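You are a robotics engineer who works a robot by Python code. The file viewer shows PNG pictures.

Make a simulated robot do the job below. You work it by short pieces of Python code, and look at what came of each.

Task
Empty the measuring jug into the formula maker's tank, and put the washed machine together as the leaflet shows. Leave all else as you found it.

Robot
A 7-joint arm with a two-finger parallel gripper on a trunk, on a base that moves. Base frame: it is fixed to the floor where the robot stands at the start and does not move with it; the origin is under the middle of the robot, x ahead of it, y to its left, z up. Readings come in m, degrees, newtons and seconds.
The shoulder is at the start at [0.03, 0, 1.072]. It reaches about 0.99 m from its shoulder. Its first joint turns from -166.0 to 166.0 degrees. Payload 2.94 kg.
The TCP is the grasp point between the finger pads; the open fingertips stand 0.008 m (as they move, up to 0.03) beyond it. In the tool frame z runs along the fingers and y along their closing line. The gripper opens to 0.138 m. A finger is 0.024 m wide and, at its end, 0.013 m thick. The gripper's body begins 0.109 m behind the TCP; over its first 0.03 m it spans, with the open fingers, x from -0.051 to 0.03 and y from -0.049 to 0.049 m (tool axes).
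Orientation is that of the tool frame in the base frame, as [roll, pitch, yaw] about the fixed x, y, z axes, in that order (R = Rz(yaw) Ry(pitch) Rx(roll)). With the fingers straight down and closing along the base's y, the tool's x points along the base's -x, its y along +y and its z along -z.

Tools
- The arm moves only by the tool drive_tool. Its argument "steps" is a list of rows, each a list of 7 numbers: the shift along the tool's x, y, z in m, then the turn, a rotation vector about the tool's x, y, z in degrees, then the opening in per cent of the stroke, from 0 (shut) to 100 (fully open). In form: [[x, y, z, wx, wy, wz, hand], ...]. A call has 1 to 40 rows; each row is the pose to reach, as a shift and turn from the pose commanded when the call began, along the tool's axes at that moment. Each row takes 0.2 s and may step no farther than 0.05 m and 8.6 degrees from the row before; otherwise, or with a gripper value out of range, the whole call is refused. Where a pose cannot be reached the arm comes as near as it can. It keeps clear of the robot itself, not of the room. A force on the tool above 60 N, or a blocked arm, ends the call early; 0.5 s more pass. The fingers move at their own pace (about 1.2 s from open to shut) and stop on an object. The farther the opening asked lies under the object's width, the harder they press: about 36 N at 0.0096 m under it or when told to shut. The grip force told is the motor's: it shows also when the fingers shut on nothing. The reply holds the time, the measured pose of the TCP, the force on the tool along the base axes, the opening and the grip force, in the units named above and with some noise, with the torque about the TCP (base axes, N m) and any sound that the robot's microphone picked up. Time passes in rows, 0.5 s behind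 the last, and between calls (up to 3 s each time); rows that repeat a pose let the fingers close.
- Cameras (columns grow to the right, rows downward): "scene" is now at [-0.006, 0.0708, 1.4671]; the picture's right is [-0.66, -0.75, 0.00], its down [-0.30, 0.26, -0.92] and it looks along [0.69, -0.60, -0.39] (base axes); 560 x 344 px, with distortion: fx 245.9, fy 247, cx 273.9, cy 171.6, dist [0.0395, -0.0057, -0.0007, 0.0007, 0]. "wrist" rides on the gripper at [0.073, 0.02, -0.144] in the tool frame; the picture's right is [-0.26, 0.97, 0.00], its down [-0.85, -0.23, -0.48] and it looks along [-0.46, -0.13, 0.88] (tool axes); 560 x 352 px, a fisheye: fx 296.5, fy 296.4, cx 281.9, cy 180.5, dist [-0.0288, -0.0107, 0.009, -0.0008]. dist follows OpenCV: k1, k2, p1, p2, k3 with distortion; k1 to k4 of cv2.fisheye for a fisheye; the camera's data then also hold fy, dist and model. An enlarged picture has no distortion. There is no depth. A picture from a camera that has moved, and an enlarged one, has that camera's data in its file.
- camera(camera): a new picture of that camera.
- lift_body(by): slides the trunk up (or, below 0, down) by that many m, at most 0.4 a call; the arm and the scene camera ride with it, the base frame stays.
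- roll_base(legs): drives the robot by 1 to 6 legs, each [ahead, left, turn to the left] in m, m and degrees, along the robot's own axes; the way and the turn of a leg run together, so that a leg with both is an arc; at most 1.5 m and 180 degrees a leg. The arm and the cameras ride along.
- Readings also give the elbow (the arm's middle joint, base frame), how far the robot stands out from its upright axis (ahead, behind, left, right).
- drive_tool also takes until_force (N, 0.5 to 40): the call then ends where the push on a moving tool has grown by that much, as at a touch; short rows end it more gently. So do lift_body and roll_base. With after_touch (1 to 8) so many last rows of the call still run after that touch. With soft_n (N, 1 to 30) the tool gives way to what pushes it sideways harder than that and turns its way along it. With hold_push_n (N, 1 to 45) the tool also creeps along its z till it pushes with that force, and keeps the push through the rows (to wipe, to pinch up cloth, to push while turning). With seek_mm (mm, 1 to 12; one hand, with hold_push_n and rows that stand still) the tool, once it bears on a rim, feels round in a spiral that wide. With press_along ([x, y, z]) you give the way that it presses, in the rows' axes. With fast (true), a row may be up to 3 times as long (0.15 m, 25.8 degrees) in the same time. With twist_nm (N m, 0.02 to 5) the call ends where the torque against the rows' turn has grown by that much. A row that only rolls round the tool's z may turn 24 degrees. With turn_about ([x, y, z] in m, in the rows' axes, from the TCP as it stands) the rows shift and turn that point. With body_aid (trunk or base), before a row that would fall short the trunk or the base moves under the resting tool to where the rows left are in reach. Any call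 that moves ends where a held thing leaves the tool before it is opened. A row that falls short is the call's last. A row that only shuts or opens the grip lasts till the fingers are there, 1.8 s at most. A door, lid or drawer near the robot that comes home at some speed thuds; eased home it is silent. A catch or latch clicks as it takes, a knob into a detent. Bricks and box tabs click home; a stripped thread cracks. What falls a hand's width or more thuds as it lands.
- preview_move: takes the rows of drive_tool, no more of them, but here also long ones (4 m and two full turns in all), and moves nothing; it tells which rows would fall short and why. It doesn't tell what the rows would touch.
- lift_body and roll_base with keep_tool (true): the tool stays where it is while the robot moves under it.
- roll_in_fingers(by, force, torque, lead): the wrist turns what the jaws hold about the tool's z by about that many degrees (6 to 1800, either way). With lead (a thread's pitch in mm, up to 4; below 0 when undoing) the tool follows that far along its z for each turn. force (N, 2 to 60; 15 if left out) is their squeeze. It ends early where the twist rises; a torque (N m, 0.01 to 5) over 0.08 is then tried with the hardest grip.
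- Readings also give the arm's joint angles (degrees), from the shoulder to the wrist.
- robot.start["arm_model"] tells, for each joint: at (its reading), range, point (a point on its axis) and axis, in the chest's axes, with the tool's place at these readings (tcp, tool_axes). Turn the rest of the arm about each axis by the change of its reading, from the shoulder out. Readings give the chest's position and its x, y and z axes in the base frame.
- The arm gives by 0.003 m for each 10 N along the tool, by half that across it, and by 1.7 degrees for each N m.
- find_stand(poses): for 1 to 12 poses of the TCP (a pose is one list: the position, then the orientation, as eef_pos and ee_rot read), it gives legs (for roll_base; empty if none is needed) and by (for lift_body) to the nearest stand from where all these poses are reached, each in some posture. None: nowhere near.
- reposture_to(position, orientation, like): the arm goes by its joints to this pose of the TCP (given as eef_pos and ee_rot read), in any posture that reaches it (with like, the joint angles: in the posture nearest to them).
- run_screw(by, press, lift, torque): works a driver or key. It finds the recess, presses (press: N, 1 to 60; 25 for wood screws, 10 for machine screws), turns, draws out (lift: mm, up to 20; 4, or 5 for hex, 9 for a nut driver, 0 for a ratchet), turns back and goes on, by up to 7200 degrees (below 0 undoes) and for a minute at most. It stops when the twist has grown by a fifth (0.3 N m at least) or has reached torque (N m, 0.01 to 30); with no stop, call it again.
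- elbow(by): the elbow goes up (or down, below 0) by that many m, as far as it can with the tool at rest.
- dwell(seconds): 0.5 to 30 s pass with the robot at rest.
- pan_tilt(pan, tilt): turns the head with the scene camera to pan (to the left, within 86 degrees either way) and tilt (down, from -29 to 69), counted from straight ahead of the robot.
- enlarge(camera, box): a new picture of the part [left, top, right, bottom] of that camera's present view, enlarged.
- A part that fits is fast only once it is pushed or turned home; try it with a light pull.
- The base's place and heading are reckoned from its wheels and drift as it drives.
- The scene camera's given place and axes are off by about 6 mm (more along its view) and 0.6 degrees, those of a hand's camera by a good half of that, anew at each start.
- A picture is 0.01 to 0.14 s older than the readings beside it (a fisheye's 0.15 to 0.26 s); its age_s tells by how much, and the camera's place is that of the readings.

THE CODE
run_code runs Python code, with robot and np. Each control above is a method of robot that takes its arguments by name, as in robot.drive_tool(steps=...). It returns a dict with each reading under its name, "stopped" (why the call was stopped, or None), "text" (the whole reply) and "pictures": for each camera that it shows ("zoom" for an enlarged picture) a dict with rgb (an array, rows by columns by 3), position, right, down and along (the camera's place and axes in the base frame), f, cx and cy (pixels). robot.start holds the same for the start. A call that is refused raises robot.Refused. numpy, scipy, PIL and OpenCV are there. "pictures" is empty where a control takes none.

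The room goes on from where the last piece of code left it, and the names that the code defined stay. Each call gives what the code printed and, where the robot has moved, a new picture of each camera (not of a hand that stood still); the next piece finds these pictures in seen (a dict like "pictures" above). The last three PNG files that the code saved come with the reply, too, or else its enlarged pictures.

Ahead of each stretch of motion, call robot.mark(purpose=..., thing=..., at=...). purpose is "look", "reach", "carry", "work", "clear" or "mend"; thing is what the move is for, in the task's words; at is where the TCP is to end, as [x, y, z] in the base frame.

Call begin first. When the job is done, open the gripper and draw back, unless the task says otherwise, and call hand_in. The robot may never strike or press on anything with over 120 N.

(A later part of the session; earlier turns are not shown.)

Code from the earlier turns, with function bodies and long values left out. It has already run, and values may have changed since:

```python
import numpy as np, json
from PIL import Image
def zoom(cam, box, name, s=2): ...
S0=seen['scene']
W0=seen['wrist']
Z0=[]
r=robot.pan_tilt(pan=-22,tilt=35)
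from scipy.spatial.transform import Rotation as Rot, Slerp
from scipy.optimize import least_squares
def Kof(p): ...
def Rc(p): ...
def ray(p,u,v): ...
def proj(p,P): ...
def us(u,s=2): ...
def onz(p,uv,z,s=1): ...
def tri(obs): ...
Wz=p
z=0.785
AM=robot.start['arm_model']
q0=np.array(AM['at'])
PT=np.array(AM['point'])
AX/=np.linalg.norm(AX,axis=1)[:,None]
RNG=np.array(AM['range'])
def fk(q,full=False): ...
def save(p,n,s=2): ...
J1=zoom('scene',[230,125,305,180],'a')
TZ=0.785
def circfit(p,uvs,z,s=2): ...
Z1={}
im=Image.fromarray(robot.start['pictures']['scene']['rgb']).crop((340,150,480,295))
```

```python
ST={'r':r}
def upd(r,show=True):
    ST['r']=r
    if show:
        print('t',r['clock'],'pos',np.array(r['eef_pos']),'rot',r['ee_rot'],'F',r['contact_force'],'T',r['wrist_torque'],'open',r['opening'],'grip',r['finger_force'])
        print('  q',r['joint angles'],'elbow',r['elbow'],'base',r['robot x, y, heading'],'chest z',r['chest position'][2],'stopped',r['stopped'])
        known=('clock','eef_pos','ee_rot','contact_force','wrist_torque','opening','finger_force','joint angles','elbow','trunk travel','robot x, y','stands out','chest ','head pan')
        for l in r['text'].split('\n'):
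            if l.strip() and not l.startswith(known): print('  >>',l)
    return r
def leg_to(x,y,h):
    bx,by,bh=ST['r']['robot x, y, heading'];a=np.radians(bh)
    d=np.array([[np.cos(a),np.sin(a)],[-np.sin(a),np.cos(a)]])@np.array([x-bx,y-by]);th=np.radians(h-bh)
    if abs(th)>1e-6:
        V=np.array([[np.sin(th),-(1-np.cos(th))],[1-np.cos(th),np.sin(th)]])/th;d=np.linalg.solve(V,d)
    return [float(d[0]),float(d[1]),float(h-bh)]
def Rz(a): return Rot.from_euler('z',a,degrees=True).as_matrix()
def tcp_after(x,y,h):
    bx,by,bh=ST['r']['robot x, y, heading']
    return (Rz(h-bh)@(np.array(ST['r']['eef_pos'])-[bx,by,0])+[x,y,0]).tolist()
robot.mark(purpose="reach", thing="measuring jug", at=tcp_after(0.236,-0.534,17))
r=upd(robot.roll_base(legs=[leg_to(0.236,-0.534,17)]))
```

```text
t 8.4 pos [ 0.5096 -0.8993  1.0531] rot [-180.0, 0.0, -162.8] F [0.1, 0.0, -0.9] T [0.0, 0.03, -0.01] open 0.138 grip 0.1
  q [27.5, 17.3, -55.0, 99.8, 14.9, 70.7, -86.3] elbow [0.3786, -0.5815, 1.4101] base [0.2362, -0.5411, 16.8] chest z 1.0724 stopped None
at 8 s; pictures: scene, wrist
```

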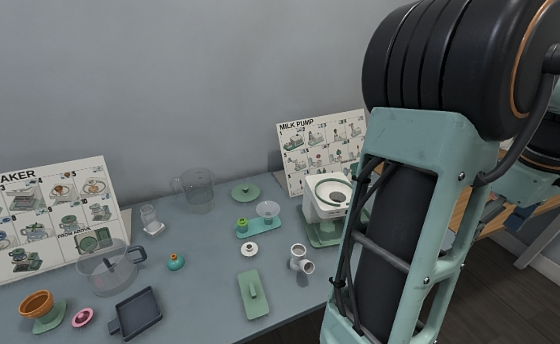

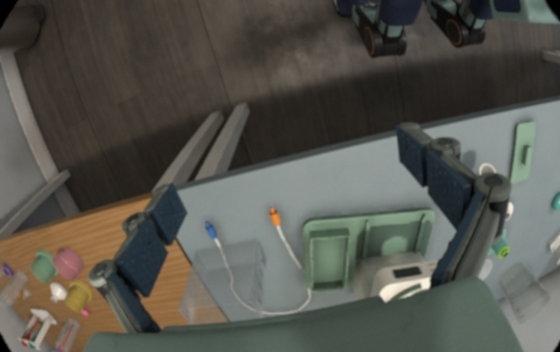

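```python
S2=seen['scene'];W2=seen['wrist']
WT=zoom('wrist',[170,195,325,335],'a')
WM=zoom('wrist',[290,195,450,315],'b')
J2=zoom('scene',[135,160,235,240],'c')
print(WT['rgb'].shape,WM['rgb'].shape)
```

```text
(560, 560, 3) (560, 560, 3)
at 8 s; pictures: a.png, b.png, c.png
```

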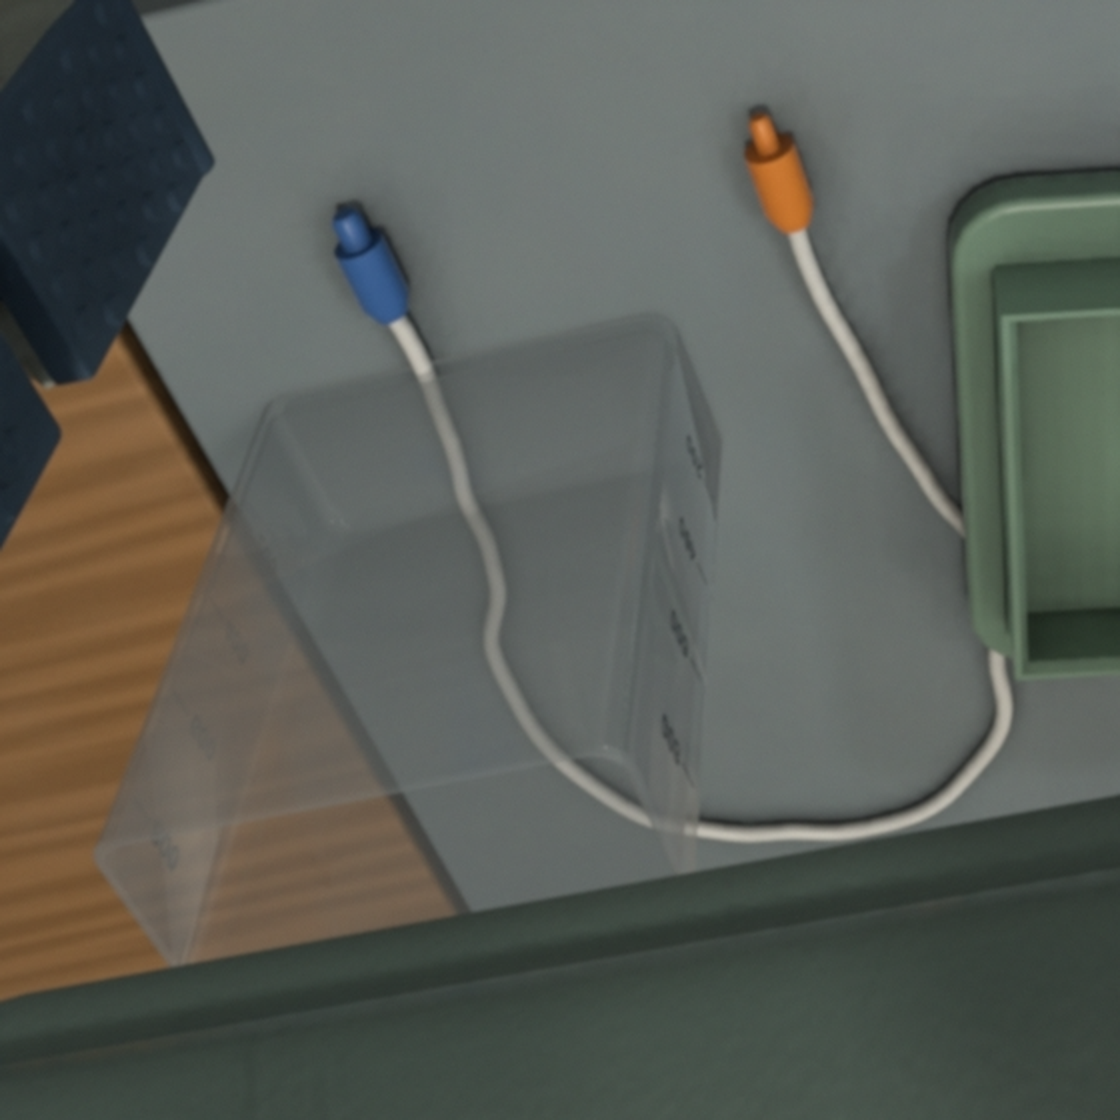

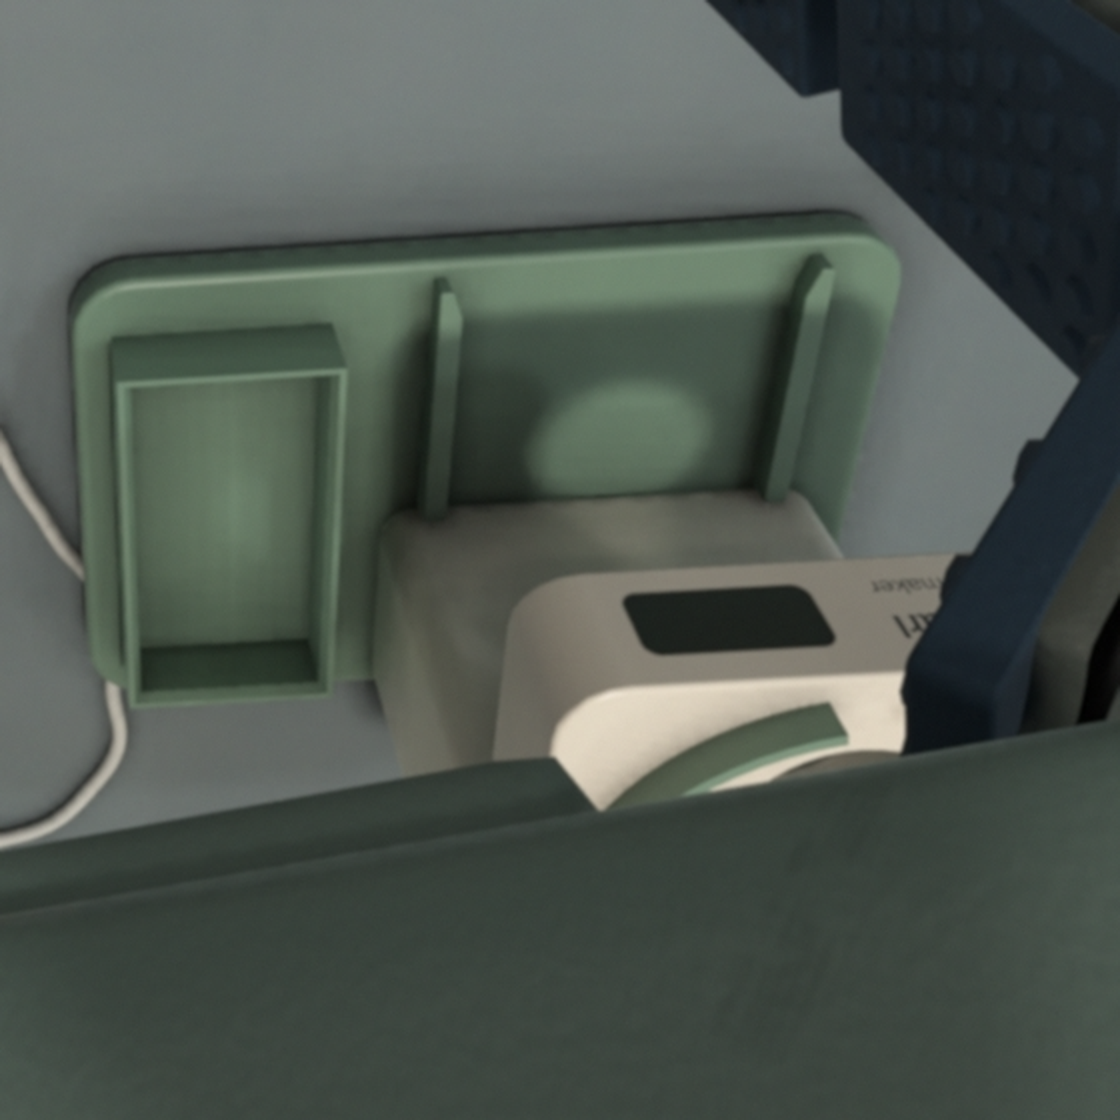

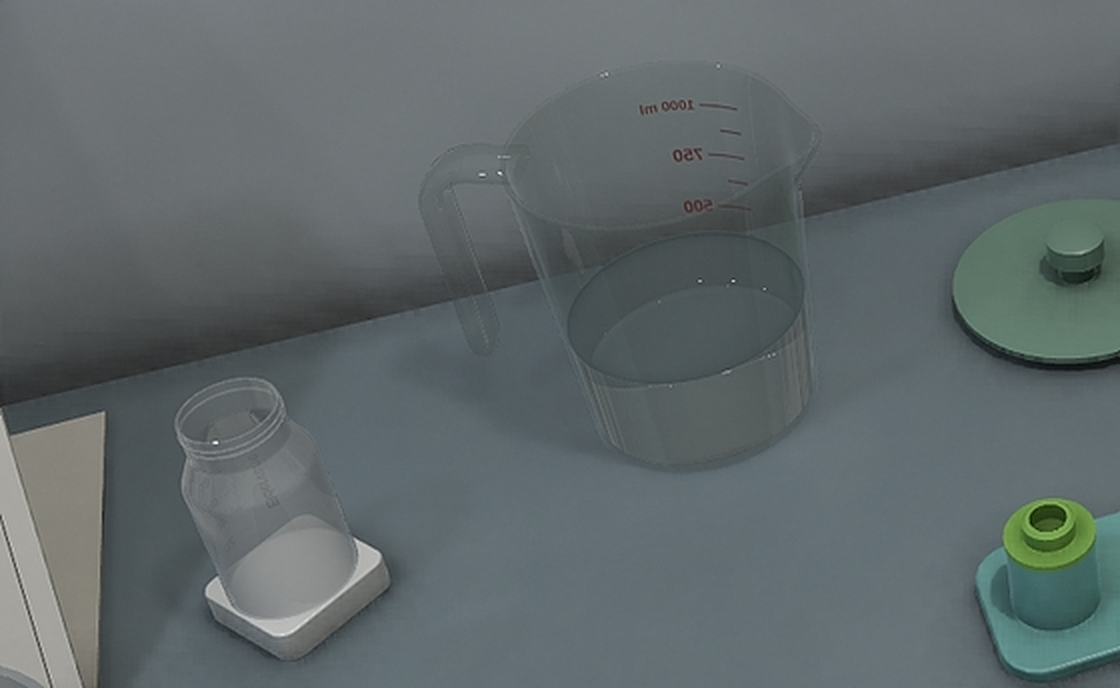

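```python
M2=zoom('scene',[280,165,360,280],'a')
T2=zoom('scene',[95,275,185,343],'b')
WJ=zoom('wrist',[470,215,560,325],'c')
print('spout',tri([(J1,(687,163),2),(J2,(821,133),2)]))
print('hbot',tri([(J1,(268,497),2),(J2,(486,354),2)]))
print('lid knob top',tri([(J1,(840,293),2),(J2,(1075,238),2)]))
print('valve top',tri([(J1,(1060,505),2),(J2,(1049,518),2)]))
print('bottle top',tri([(J1,(189,515),2),(J2,(228,410),2)]))
print('hcorner',tri([(J1,(258,258),2),(J2,(443,175),2)]))
print(circfit(J2,[(690,471),(606,445),(812,400),(770,447),(640,465)],TZ))
print('tank base',[onz(WT,uv,TZ,2) for uv in [(268,398),(668,307),(722,445),(340,535)]])
print('mach',[onz(WM,uv,TZ,2) for uv in [(120,257),(830,212)]])
```

```text
spout (array([ 0.9455, -0.2987,  0.9213]), [0.0018, 0.0018])
hbot (array([ 0.9529, -0.134 ,  0.8074]), [0.001, 0.001])
lid knob top (array([ 1.0096, -0.3963,  0.8094]), [0.0002, 0.0002])
valve top (array([ 0.809 , -0.3891,  0.8293]), [0.0005, 0.0005])
bottle top (array([ 0.8416, -0.0795,  0.8823]), [0.0008, 0.0008])
hcorner (array([ 0.954 , -0.1379,  0.9073]), [0.0015, 0.0015])
(array([ 0.941 , -0.2295]), np.float64(0.04865011660740269), np.float64(0.0004035963029419068))
tank base [array([ 0.816 , -1.0538,  0.785 ]), array([ 0.7774, -0.935 ,  0.785 ]), array([ 0.8299, -0.9191,  0.785 ]), array([ 0.8714, -1.0375,  0.785 ])]
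mach [array([ 0.7281, -0.842 ,  0.785 ]), array([ 0.7039, -0.6282,  0.785 ])]
at 8 s; pictures: a.png, b.png, c.png
```

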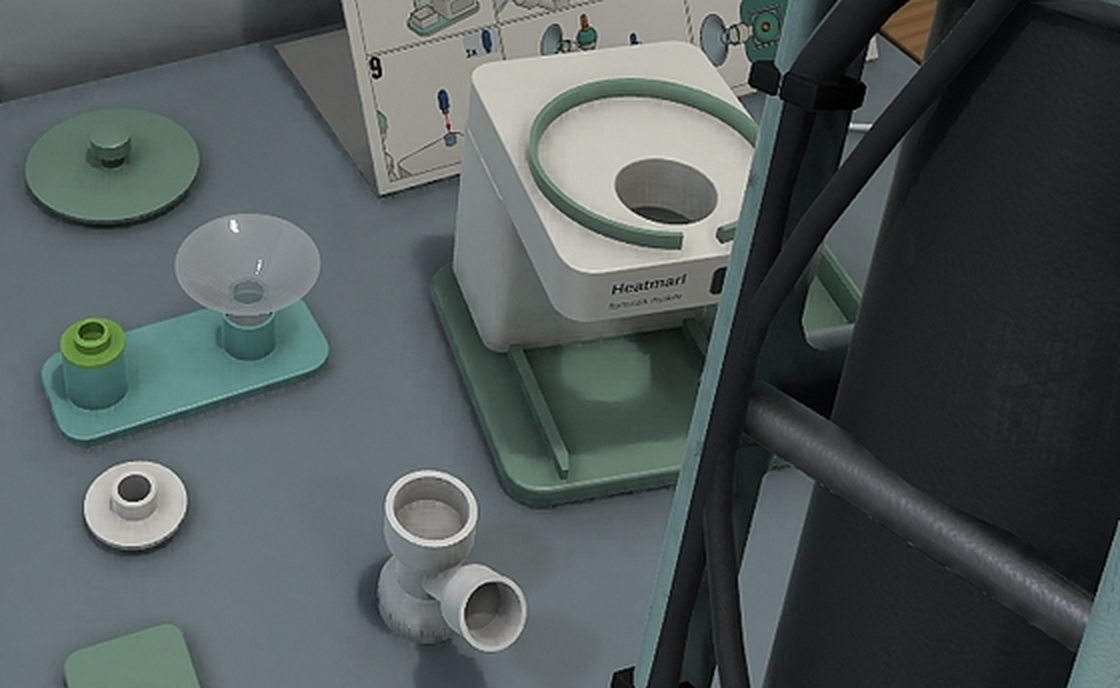

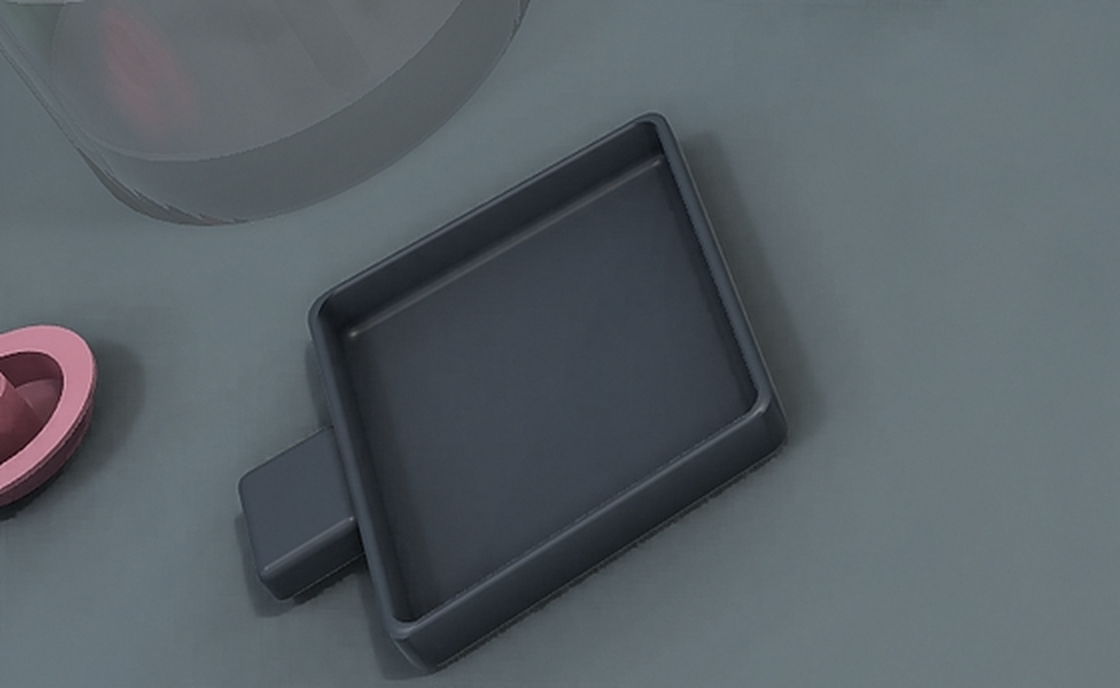

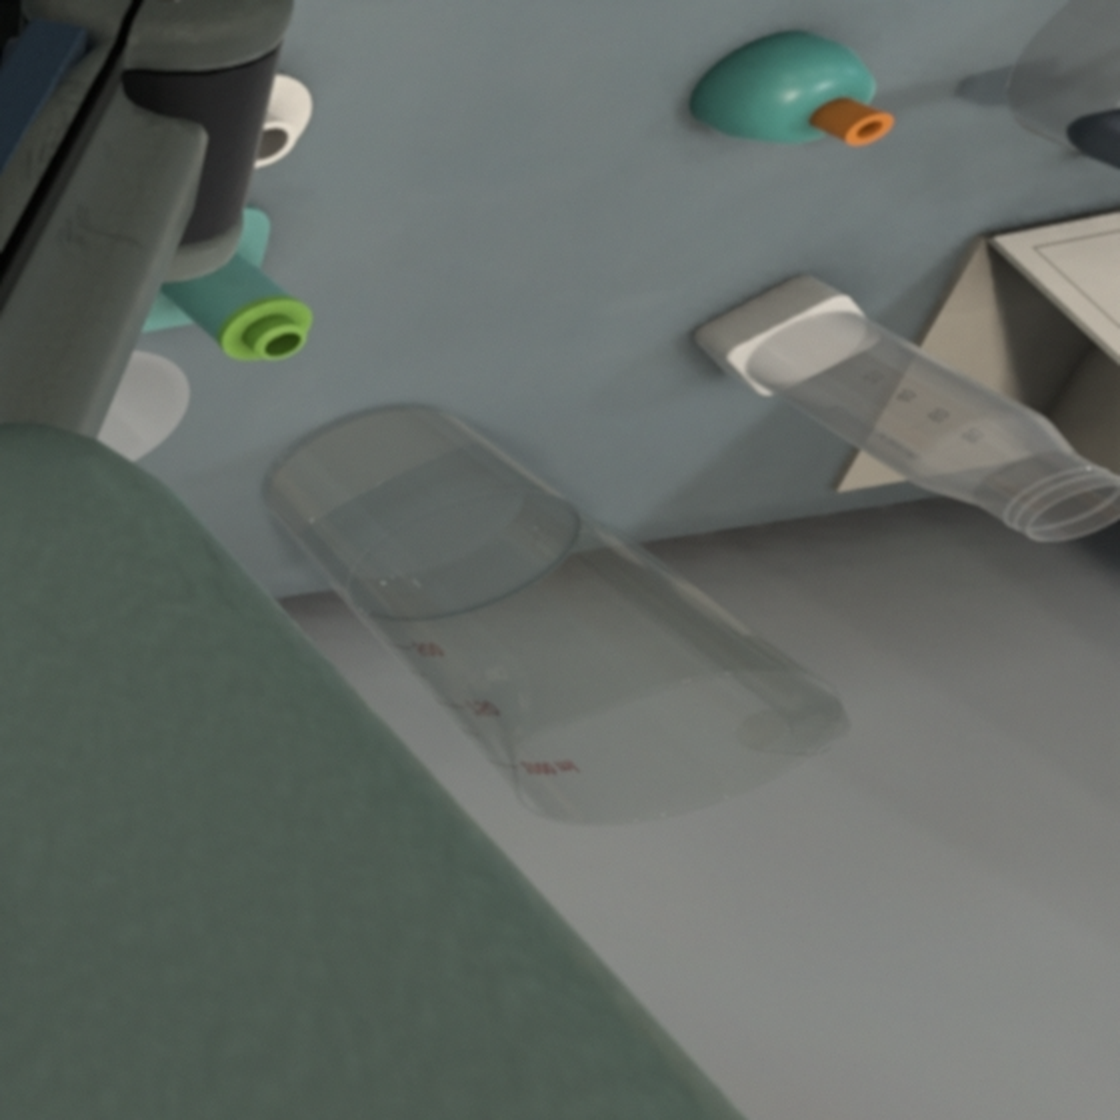

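```python
def height_on(p,uv,xy,s=2):
    o,d=ray(p,*us(uv,s));t=((np.array(xy[:2])-o[:2])@d[:2])/(d[:2]@d[:2]);P=o+t*d;return P
print(height_on(WT,(97,852),[0.816,-1.0538]),height_on(WT,(618,745),[0.7774,-0.935]),height_on(WT,(180,965),[0.8714,-1.0375]))
print('valve',tri([(J2,(1049,518),2),(WJ,(283,343),2)]),'bottle',tri([(J2,(228,410),2),(WJ,(1075,510),2)]))
print('left rail tip bottom',tri([(M2,(565,477),2),(WM,(817,254),2)]))
print('right rail tip bottom',tri([(Z0[6],(998,643),2),(WM,(443,279),2)]))
print('right rail tip top',tri([(Z0[6],(1005,632),2),(WM,(447,294),2)]))
print('left rail back top',tri([(M2,(516,347),2),(WM,(776,502),2),(Z0[6],(577,484),2)]))
print('right rail back top',tri([(M2,(692,319),2),(WM,(435,520),2),(Z0[6],(821,481),2)]))
print('seat FL top',tri([(Z0[6],(1071,577),2),(WM,(347,368),2)]),'bottom',tri([(Z0[6],(1040,617),2),(WM,(334,324),2)]))
print('notch R outer bottom',tri([(M2,(719,243),2),(WM,(831,703),2),(Z0[6],(1108,340),2)]))
print('notch R outer top',tri([(M2,(722,231),2),(WM,(846,736),2),(Z0[6],(1116,325),2)]))
print('notch L outer top',tri([(M2,(684,237),2),(Z0[6],(1070,324),2)]))
print('notch L outer bot',tri([(M2,(681,250),2),(Z0[6],(1059,341),2)]))
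print('hole',tri([(M2,(666,191),2),(Z0[6],(981,279),2)]))
print('pump top',tri([(M2,(431,508),2),(Z0[5],(675,164),2)]),'spout',tri([(M2,(494,616),2),(Z0[5],(838,286),2)]))
print('disc top',tri([(M2,(134,487),2),(Z0[5],(134,115),2)]))
```

```text
[ 0.8163 -1.0531  0.9327] [ 0.7774 -0.935   0.9316] [ 0.8694 -1.0438  0.9251]
valve (array([ 0.8003, -0.39  ,  0.8373]), [0.0001, 0.0001]) bottle (array([ 0.8327, -0.0842,  0.8879]), [0.0009, 0.0009])
left rail tip bottom (array([ 0.7072, -0.6394,  0.8024]), [0.0002, 0.0002])
right rail tip bottom (array([ 0.7216, -0.747 ,  0.8   ]), [0.0004, 0.0004])
right rail tip top (array([ 0.7227, -0.7472,  0.8056]), [0.0006, 0.0006])
left rail back top (array([ 0.7989, -0.6296,  0.807 ]), [0.0031, 0.0015, 0.002])
right rail back top (array([ 0.81  , -0.7373,  0.808 ]), [0.003, 0.0014, 0.002])
seat FL top (array([ 0.7406, -0.7772,  0.8205]), [0.0003, 0.0003]) bottom (array([ 0.7399, -0.777 ,  0.7993]), [0.0005, 0.0005])
notch R outer bottom (array([ 0.7235, -0.7015,  0.9511]), [0.0016, 0.0006, 0.0013])
notch R outer top (array([ 0.7246, -0.7016,  0.958 ]), [0.0022, 0.0011, 0.0016])
notch L outer top (array([ 0.7244, -0.6848,  0.9562]), [0.0011, 0.0011])
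notch L outer bot (array([ 0.7228, -0.6839,  0.9494]), [0.0011, 0.0011])
hole (array([ 0.7679, -0.6909,  0.9465]), [0.0002, 0.0002])
pump top (array([ 0.6569, -0.5556,  0.8521]), [0.0008, 0.0008]) spout (array([ 0.5978, -0.574 ,  0.8519]), [0.0015, 0.0015])
disc top (array([ 0.7259, -0.4101,  0.7972]), [0.0013, 0.0013])
at 8 s; pictures: none, as the robot has not moved
```

```python
def Rof(rpy): return Rot.from_euler('xyz',rpy,degrees=True).as_matrix()
def rpy(R): return Rot.from_matrix(R).as_euler('xyz',degrees=True)
def RV(axis,deg):
    a=np.array(axis,float);return Rot.from_rotvec(a/np.linalg.norm(a)*np.radians(deg)).as_matrix()
def hv(h): return np.array([np.cos(np.radians(h)),np.sin(np.radians(h)),0.])
UP=np.array([0,0,1.])
def toolR(h,e,top=False):
    # fingers point along heading h, e degrees under level; camera under/behind (top False) or over/ahead
    z=hv(h)*np.cos(np.radians(e))-UP*np.sin(np.radians(e));y=hv(h+90)*(-1 if top else 1)
    return np.array([np.cross(y,z),y,z]).T
def cur(): return np.array(ST['r']['eef_pos'],float),Rof(ST['r']['ee_rot'])
def cmd(): return ST.get('cmd') or cur()
def rows_of(poses,ref=None):
    p0,R0=ref or cmd()
    return [[*map(float,R0.T@(p-p0)),*map(float,np.degrees(Rot.from_matrix(R0.T@R).as_rotvec())),float(np.clip(g/0.138*100,0,100))] for p,R,g in poses]
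def preview(poses):
    r=robot.preview_move(steps=rows_of(poses));print(r['text']);return r
def chest(r=None):
    r=r or ST['r'];return np.array(r['chest position']),np.array(r['chest axes']).T
def ik(p,R,qs,ch=None,w=0.002):
    c,C=ch or chest();pl=C.T@(p-c);Rl=C.T@R
    def f(q):
        a,B=fk(q);return np.r_[(a-pl)*10,Rot.from_matrix(B@Rl.T).as_rotvec()*3,w*np.radians(q-qs)*10]
    s=least_squares(f,np.clip(qs,RNG[:,0]+.1,RNG[:,1]-.1),bounds=(RNG[:,0],RNG[:,1]))
    return s.x,np.linalg.norm(s.fun[:3])/10,np.degrees(np.linalg.norm(s.fun[3:6])/3)
def simq(poses,q=None,start=None,ch=None,n=6):
    q=np.array(ST['r']['joint angles']) if q is None else np.array(q);p0,R0=start or cur();c,C=ch or chest()
    for p,R,*_ in poses:
        sl=Slerp([0,1],Rot.from_matrix([R0,R]));me=0;ma=0
        for t in np.linspace(0,1,n+1)[1:]:
            q,e,a=ik(p0+(p-p0)*t,sl(t).as_matrix(),q,ch);me=max(me,e);ma=max(ma,a)
        print(np.round(p,3),np.round(q),'err',round(me,4),round(ma,1),'elbow',np.round(c+C@fk(q,True)[2][3],2));p0,R0=p,R
    return q
print(chest(), chest()[0]+chest()[1]@fk(np.array(r['joint angles']))[0])
H=np.array([0.951,-0.137,0.875]);LIP=np.array([0.931,-0.298,0.927])
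for top in [False,True]:
    Rg=toolR(-8,35,top);pg=H-0.012*Rg[:,2]
    def pour(th,hd,lip):
        Q=RV(hv(hd+90),th)@Rz(hd+98);return lip+Q@(pg-LIP),Q@Rg,0
    L=np.array([0.818,-0.97,0.97])
    ps=[(np.array([0.72,-0.5,1.08]),toolR(-100 if top else 5,70 if not top else 90,top),0.04),(pg-0.08*Rg[:,2],Rg,0.04),(pg,Rg,0.04),(pg+[-0.03,0,0.22],Rg,0),pour(0,-82,L+[0,0,0.17]),pour(50,-82,L),pour(80,-82,L),pour(105,-82,L-[0,0,0.015])]
    simq(ps);preview(ps[:6])
```

```text
(array([ 0.2309, -0.543 ,  1.0724]), array([[ 0.9555, -0.2949,  0.0001],
       [ 0.2949,  0.9555,  0.0001],
       [-0.0001, -0.0001,  1.    ]])) [ 0.5077 -0.9001  1.0538]
[ 0.72 -0.5   1.08] [ -8.  -1. -21. 112.   0.  48.  -1.] err 0.0 0.0 elbow [ 0.29 -0.53  1.43]
[ 0.876 -0.127  0.928] [-56.  58. -43.  79. -30.  26.  89.] err 0.0 0.0 elbow [ 0.37 -0.24  1.24]
[ 0.941 -0.136  0.882] [-46.  67. -39.  67. -29.  25.  86.] err 0.0 0.0 elbow [ 0.43 -0.24  1.19]
[ 0.911 -0.136  1.102] [-46.  45. -34.  65. -27.  42.  68.] err 0.0 0.0 elbow [ 0.4  -0.3   1.31]
[ 0.783 -0.811  1.095] [ 11.  25. -64. 109. -91. -64.  72.] err 0.0 0.0 elbow [ 0.43 -0.55  1.39]
[ 0.786 -0.834  1.065] [  42.   46.  -46.   87.  -85. -100.  110.] err 0.0 0.0 elbow [ 0.5  -0.67  1.3 ]
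[ 0.796 -0.9    1.122] [  60.   58.  -34.   60.  -75. -112.  147.] err 0.0 0.0 elbow [ 0.48 -0.76  1.24]
[ 0.805 -0.97   1.123] [  80.   69.    5.   42.  -90. -102.  172.] err 0.0114 2.2 elbow [ 0.42 -0.84  1.17]
every row is in reach
[ 0.72 -0.5   1.08] [ -9.  14. -26.  93.   7.  74. -81.] err 0.0 0.0 elbow [ 0.37 -0.5   1.41]
[ 0.876 -0.127  0.928] [-48.  53. -28.  79. -52.  31. -78.] err 0.0 0.0 elbow [ 0.4  -0.26  1.26]
[ 0.941 -0.136  0.882] [-39.  63. -25.  67. -50.  30. -81.] err 0.0 0.0 elbow [ 0.46 -0.26  1.21]
[ 0.911 -0.136  1.102] [ -37.   42.  -17.   65.  -44.   46. -104.] err 0.0 0.0 elbow [ 0.42 -0.32  1.32]
[ 0.783 -0.811  1.095] [  16.   22.  -56.  109.  -94.  -60. -108.] err 0.0001 0.0 elbow [ 0.41 -0.56  1.4 ]
[ 0.786 -0.834  1.065] [ 44.  44. -42.  87. -88. -98. -70.] err 0.0 0.0 elbow [ 0.49 -0.68  1.31]
[ 0.796 -0.9    1.122] [  61.   57.  -30.   60.  -78. -111.  -33.] err 0.0 0.0 elbow [ 0.48 -0.77  1.24]
[ 0.805 -0.97   1.123] [  74.   77.  -18.   26.  -66. -108.    3.] err 0.0 0.0 elbow [ 0.45 -0.84  1.12]
every row is in reach
at 8 s; pictures: scene, wrist
```

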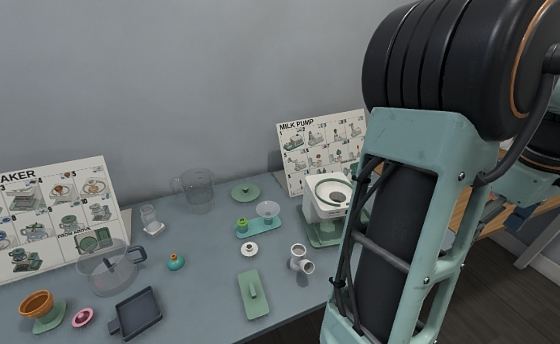

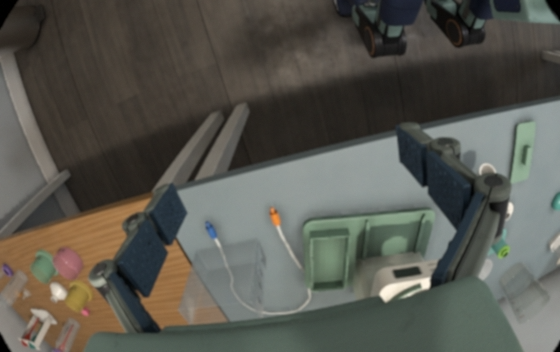

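```python
ST['g']=0.138
def path(wps,v=0.2,w=38,sm=0.5,start=None):
    # wps: (p,R,g[,v]) ; None keeps the last value
    p0,R0=start or cmd();g0=ST['g'];dt=0.01
    P=[p0];Q=[Rot.from_matrix(R0).as_quat()];G=[g0]
    for wp in wps:
        p=p0 if wp[0] is None else np.array(wp[0],float);R=R0 if wp[1] is None else wp[1];g=g0 if wp[2] is None else wp[2];vv=wp[3] if len(wp)>3 else v
        ang=np.degrees(Rot.from_matrix(R0.T@R).magnitude())
        T=max(np.linalg.norm(p-p0)/vv,ang/w,abs(g-g0)/0.11,dt);n=int(np.ceil(T/dt));ts=np.linspace(0,1,n+1)[1:]
        qs=Slerp([0,1],Rot.from_matrix([R0,R]))(ts).as_quat()
        for t,q in zip(ts,qs):
            P.append(p0+(p-p0)*t);Q.append(q if q@Q[-1]>0 else -q);G.append(g0+(g-g0)*t)
        p0,R0,g0=p,R,g
    X=np.c_[P,Q,G];k=max(1,int(sm/dt))
    X=np.r_[np.repeat(X[:1],k-1,0),X,np.repeat(X[-1:],k-1,0)]
    X=np.array([np.convolve(X[:,i],np.ones(k)/k,'valid') for i in range(8)]).T
    n=max(1,int(np.ceil((len(X)-1)*dt/0.2-1e-6)));idx=np.linspace(0,len(X)-1,n+1)[1:]
    X=np.array([np.interp(idx,np.arange(len(X)),X[:,i]) for i in range(8)]).T
    return [(x[:3],Rot.from_quat(x[3:7]).as_matrix(),x[7]) for x in X]
def run(poses,show=True,**kw):
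    n=len(poses);k=int(np.ceil(n/40));per=int(np.ceil(n/k))
    for i in range(0,n,per):
        ch=poses[i:i+per]
        r=robot.drive_tool(steps=rows_of(ch),**kw)
        upd(r,show)
        if r['stopped']:
            ST['cmd']=None;ST['g']=ch[-1][2] if abs(ch[-1][2]-ch[0][2])<1e-6 else r['opening'];return r
        ST['cmd']=(ch[-1][0].copy(),ch[-1][1].copy());ST['g']=ch[-1][2]
    p,R=cur()
    if show: print('  rows',n,'off mm',np.round((p-ST['cmd'][0])*1000,1),'deg',np.round(np.degrees(Rot.from_matrix(R@ST['cmd'][1].T).as_rotvec()),2))
    return r
def go(wps,v=0.2,w=38,sm=0.5,**kw): return run(path(wps,v,w,sm),**kw)
def mark(a,b,p): robot.mark(purpose=a,thing=b,at=[float(x) for x in p])
LOG=[]
def snap(tag,cams=('wrist',)):
    # tiles of enlargements, kept for calibration and later measuring
    out={'tag':tag,'pose':cur(),'r':{k:v for k,v in ST['r'].items() if k!='pictures'}}
    for c in cams:
        full=robot.camera(camera=c)['pictures'][c];tiles=[]
        for y0 in (0,88,172):
            for x0 in (0,126,253,380):
                tiles.append(robot.enlarge(camera=c,box=[x0,y0,x0+180,y0+170])['pictures']['zoom'])
        out[c]=full;out[c+'_tiles']=tiles
    LOG.append(out);return out
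import time;t0=time.time()
snap('A0',('wrist',));print(time.time()-t0)
Rg=toolR(-8,35,True);pg=H-0.012*Rg[:,2]
Rm=toolR(-50,80,True)
ps=path([((0.6,-0.8,1.07),toolR(-115,90,True),0.1),((0.73,-0.6,1.07),Rm,0.06)]);print(len(ps))
simq(ps[::4]+ps[-1:],n=2)
mark('reach','measuring jug',pg)
run(ps)
```

```text
8.650211334228516
18
[ 0.512 -0.896  1.054] [ 27.  17. -55. 100.  15.  71. -87.] err 0.0 0.0 elbow [ 0.38 -0.58  1.41]
[ 0.561 -0.842  1.063] [ 21.  13. -48. 101.  10.  71. -99.] err 0.0 0.0 elbow [ 0.36 -0.57  1.42]
[ 0.618 -0.773  1.07 ] [  14.   10.  -41.  101.    6.   70. -113.] err 0.0 0.0 elbow [ 0.35 -0.55  1.42]
[ 0.676 -0.683  1.07 ] [   5.    9.  -33.  102.    1.   66. -123.] err 0.0 0.0 elbow [ 0.34 -0.53  1.42]
[ 0.727 -0.605  1.07 ] [  -1.   11.  -26.   99.   -2.   64. -135.] err 0.0 0.0 elbow [ 0.36 -0.52  1.42]
[ 0.73 -0.6   1.07] [  -1.   11.  -25.   99.   -2.   64. -136.] err 0.0 0.0 elbow [ 0.36 -0.52  1.42]
t 12.4 pos [ 0.7304 -0.5989  1.0692] rot [179.9, -10.0, -49.9] F [0.2, -0.3, -0.1] T [0.02, 0.03, 0.03] open 0.0605 grip 0.1
  q [0.9, 11.1, -22.8, 98.7, -3.1, 63.9, -134.8] elbow [0.3617, -0.5193, 1.4175] base [0.2363, -0.5413, 16.8] chest z 1.0724 stopped None
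  >> joints allow a turn about the tool's z of: [360.0, -40.0]
  rows 18 off mm [ 0.4  1.1 -0.8] deg [-0.06  0.08  0.08]
at 12 s; pictures: scene, wrist, 051_zoom.png, 052_zoom.png, 053_zoom.png
```

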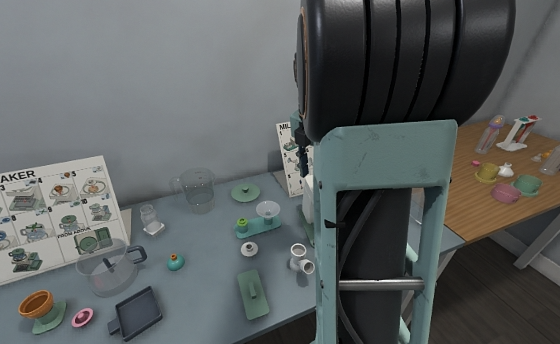

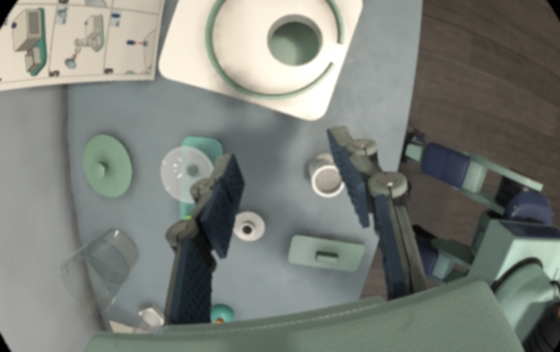

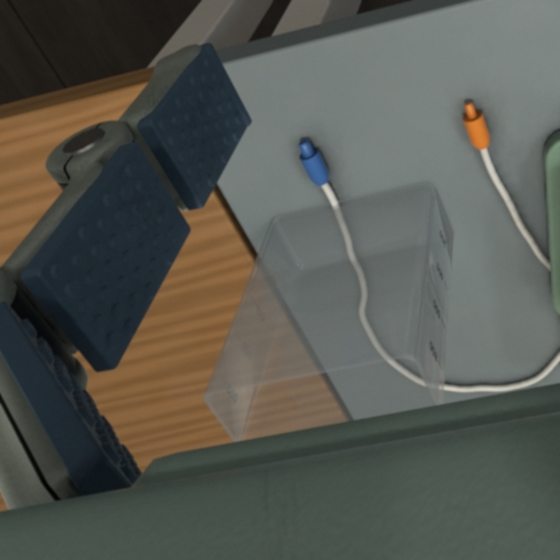

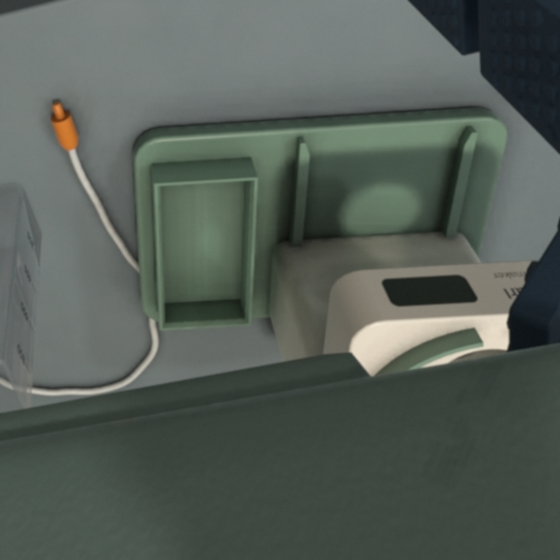

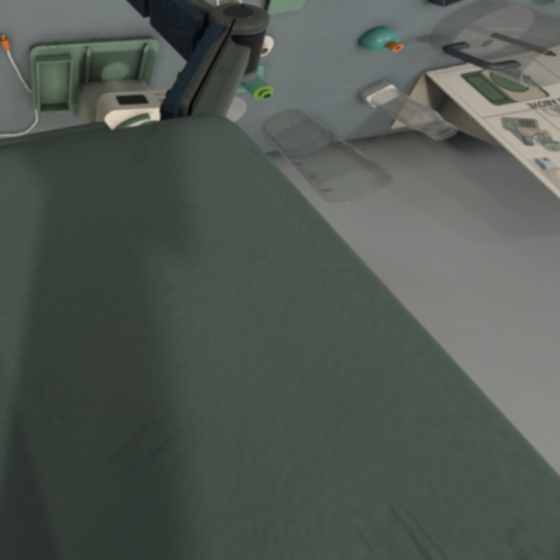

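```python
A1=snap('A1')
WM1=zoom('wrist',[195,0,365,125],'a')
WD1=zoom('wrist',[225,145,370,280],'b')
WJ1=zoom('wrist',[40,135,170,320],'c')
```

```text
at 12 s; pictures: a.png, b.png, c.png
```

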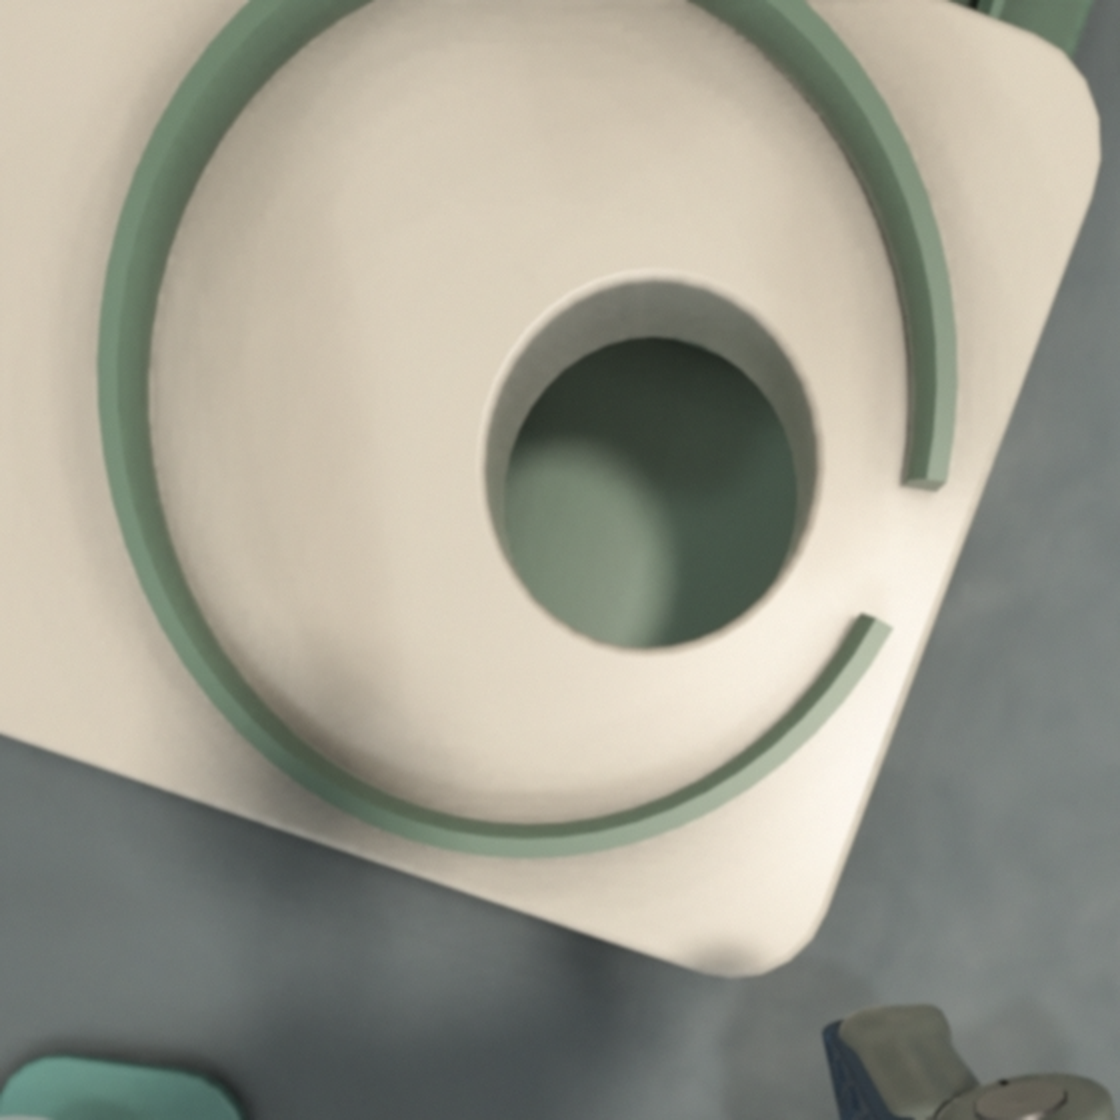

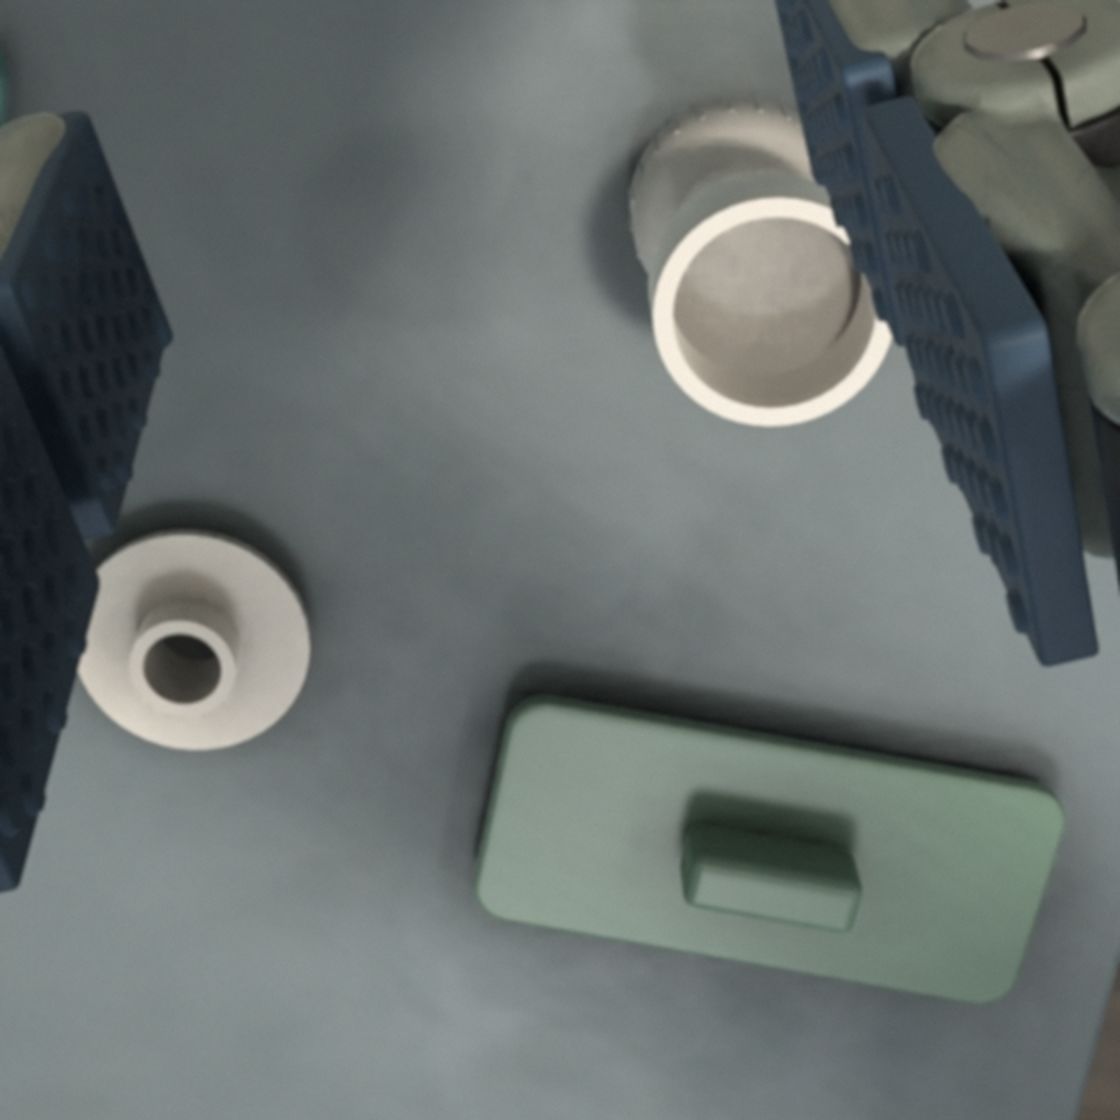

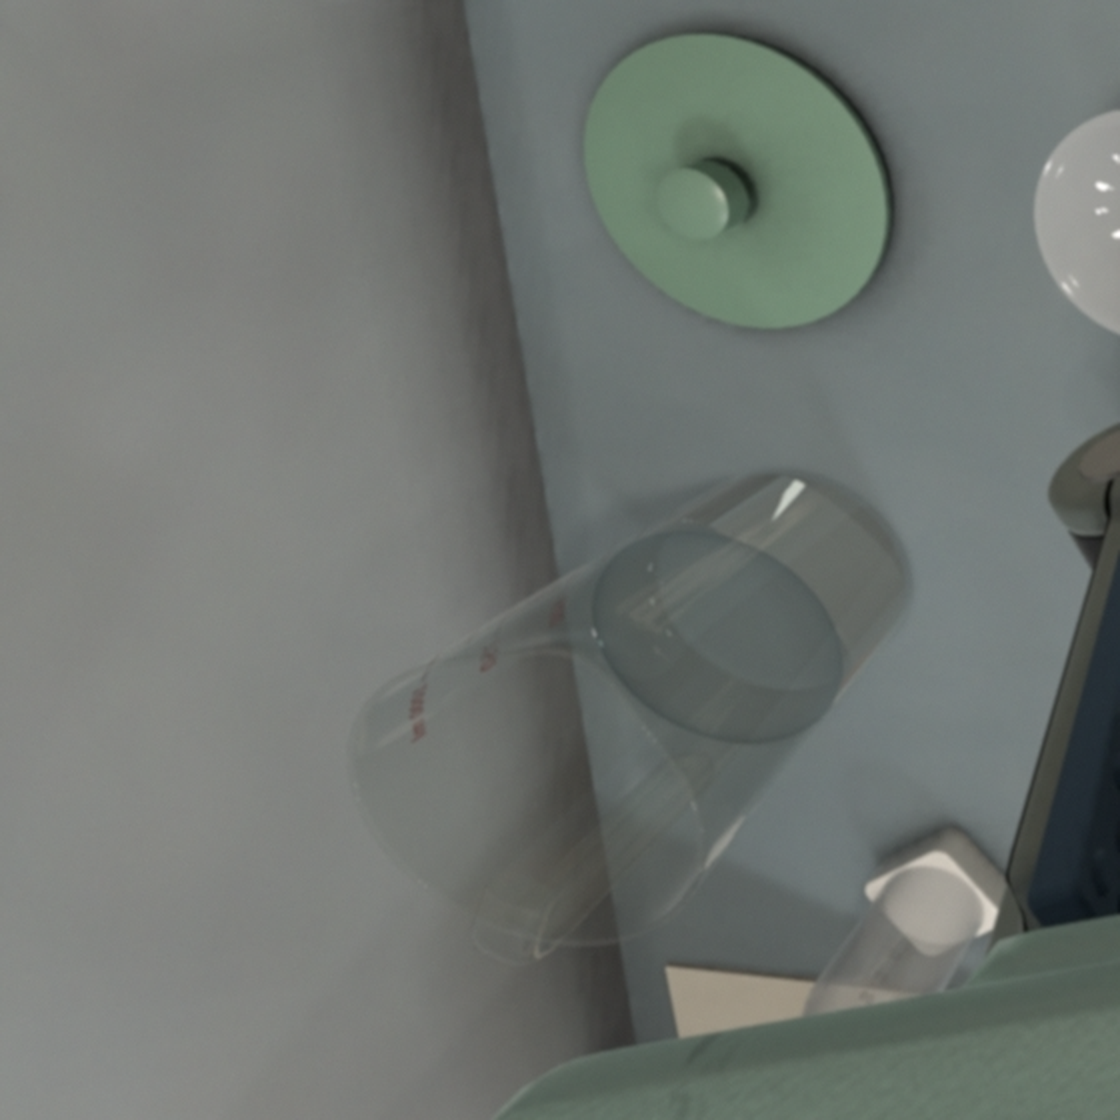

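```python
pre=pg-0.085*Rg[:,2]
ps=path([((0.79,-0.25,1.04),toolR(-12,45,True),0.03),(pg-0.14*Rg[:,2]+[0,0,0.01],Rg,0.028),(pre,Rg,0.028,0.12)]);print(len(ps))
simq(ps[::4]+ps[-1:],n=2)
run(ps)
A2=snap('A2')
WH=zoom('wrist',[200,60,400,260],'a')
J3=zoom('scene',[120,140,240,235],'b')
```

```text
18
[ 0.731 -0.592  1.069] [   0.   11.  -22.   99.   -4.   63. -134.] err 0.0 0.0 elbow [ 0.36 -0.52  1.42]
[ 0.755 -0.455  1.058] [ -15.    9.  -15.  107.  -20.   49. -116.] err 0.0 0.0 elbow [ 0.34 -0.5   1.42]
[ 0.781 -0.3    1.044] [-32.  17. -13. 105. -44.  41. -94.] err 0.0 0.0 elbow [ 0.35 -0.44  1.41]
[ 0.817 -0.158  0.992] [-45.  37. -17.  92. -60.  39. -76.] err 0.0 0.0 elbow [ 0.38 -0.33  1.34]
[ 0.869 -0.125  0.934] [-43.  50. -18.  80. -63.  36. -72.] err 0.0 0.0 elbow [ 0.42 -0.28  1.28]
[ 0.872 -0.126  0.931] [-42.  51. -18.  80. -63.  36. -72.] err 0.0 0.0 elbow [ 0.42 -0.28  1.27]
t 16.4 pos [ 0.8717 -0.1284  0.9291] rot [179.7, -54.8, -7.8] F [-0.3, 0.1, -0.6] T [0.0, 0.01, 0.01] open 0.0281 grip 0.0
  q [-42.0, 50.3, -17.3, 80.3, -63.5, 36.1, -71.8] elbow [0.4205, -0.2841, 1.2761] base [0.2363, -0.5413, 16.8] chest z 1.0728 stopped None
  >> joints allow a turn about the tool's z of: [320.0, -100.0]
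  rows 18 off mm [-0.6 -2.5 -1.5] deg [-0.14  0.22 -0.05]
at 16 s; pictures: scene, wrist, a.png, b.png
```

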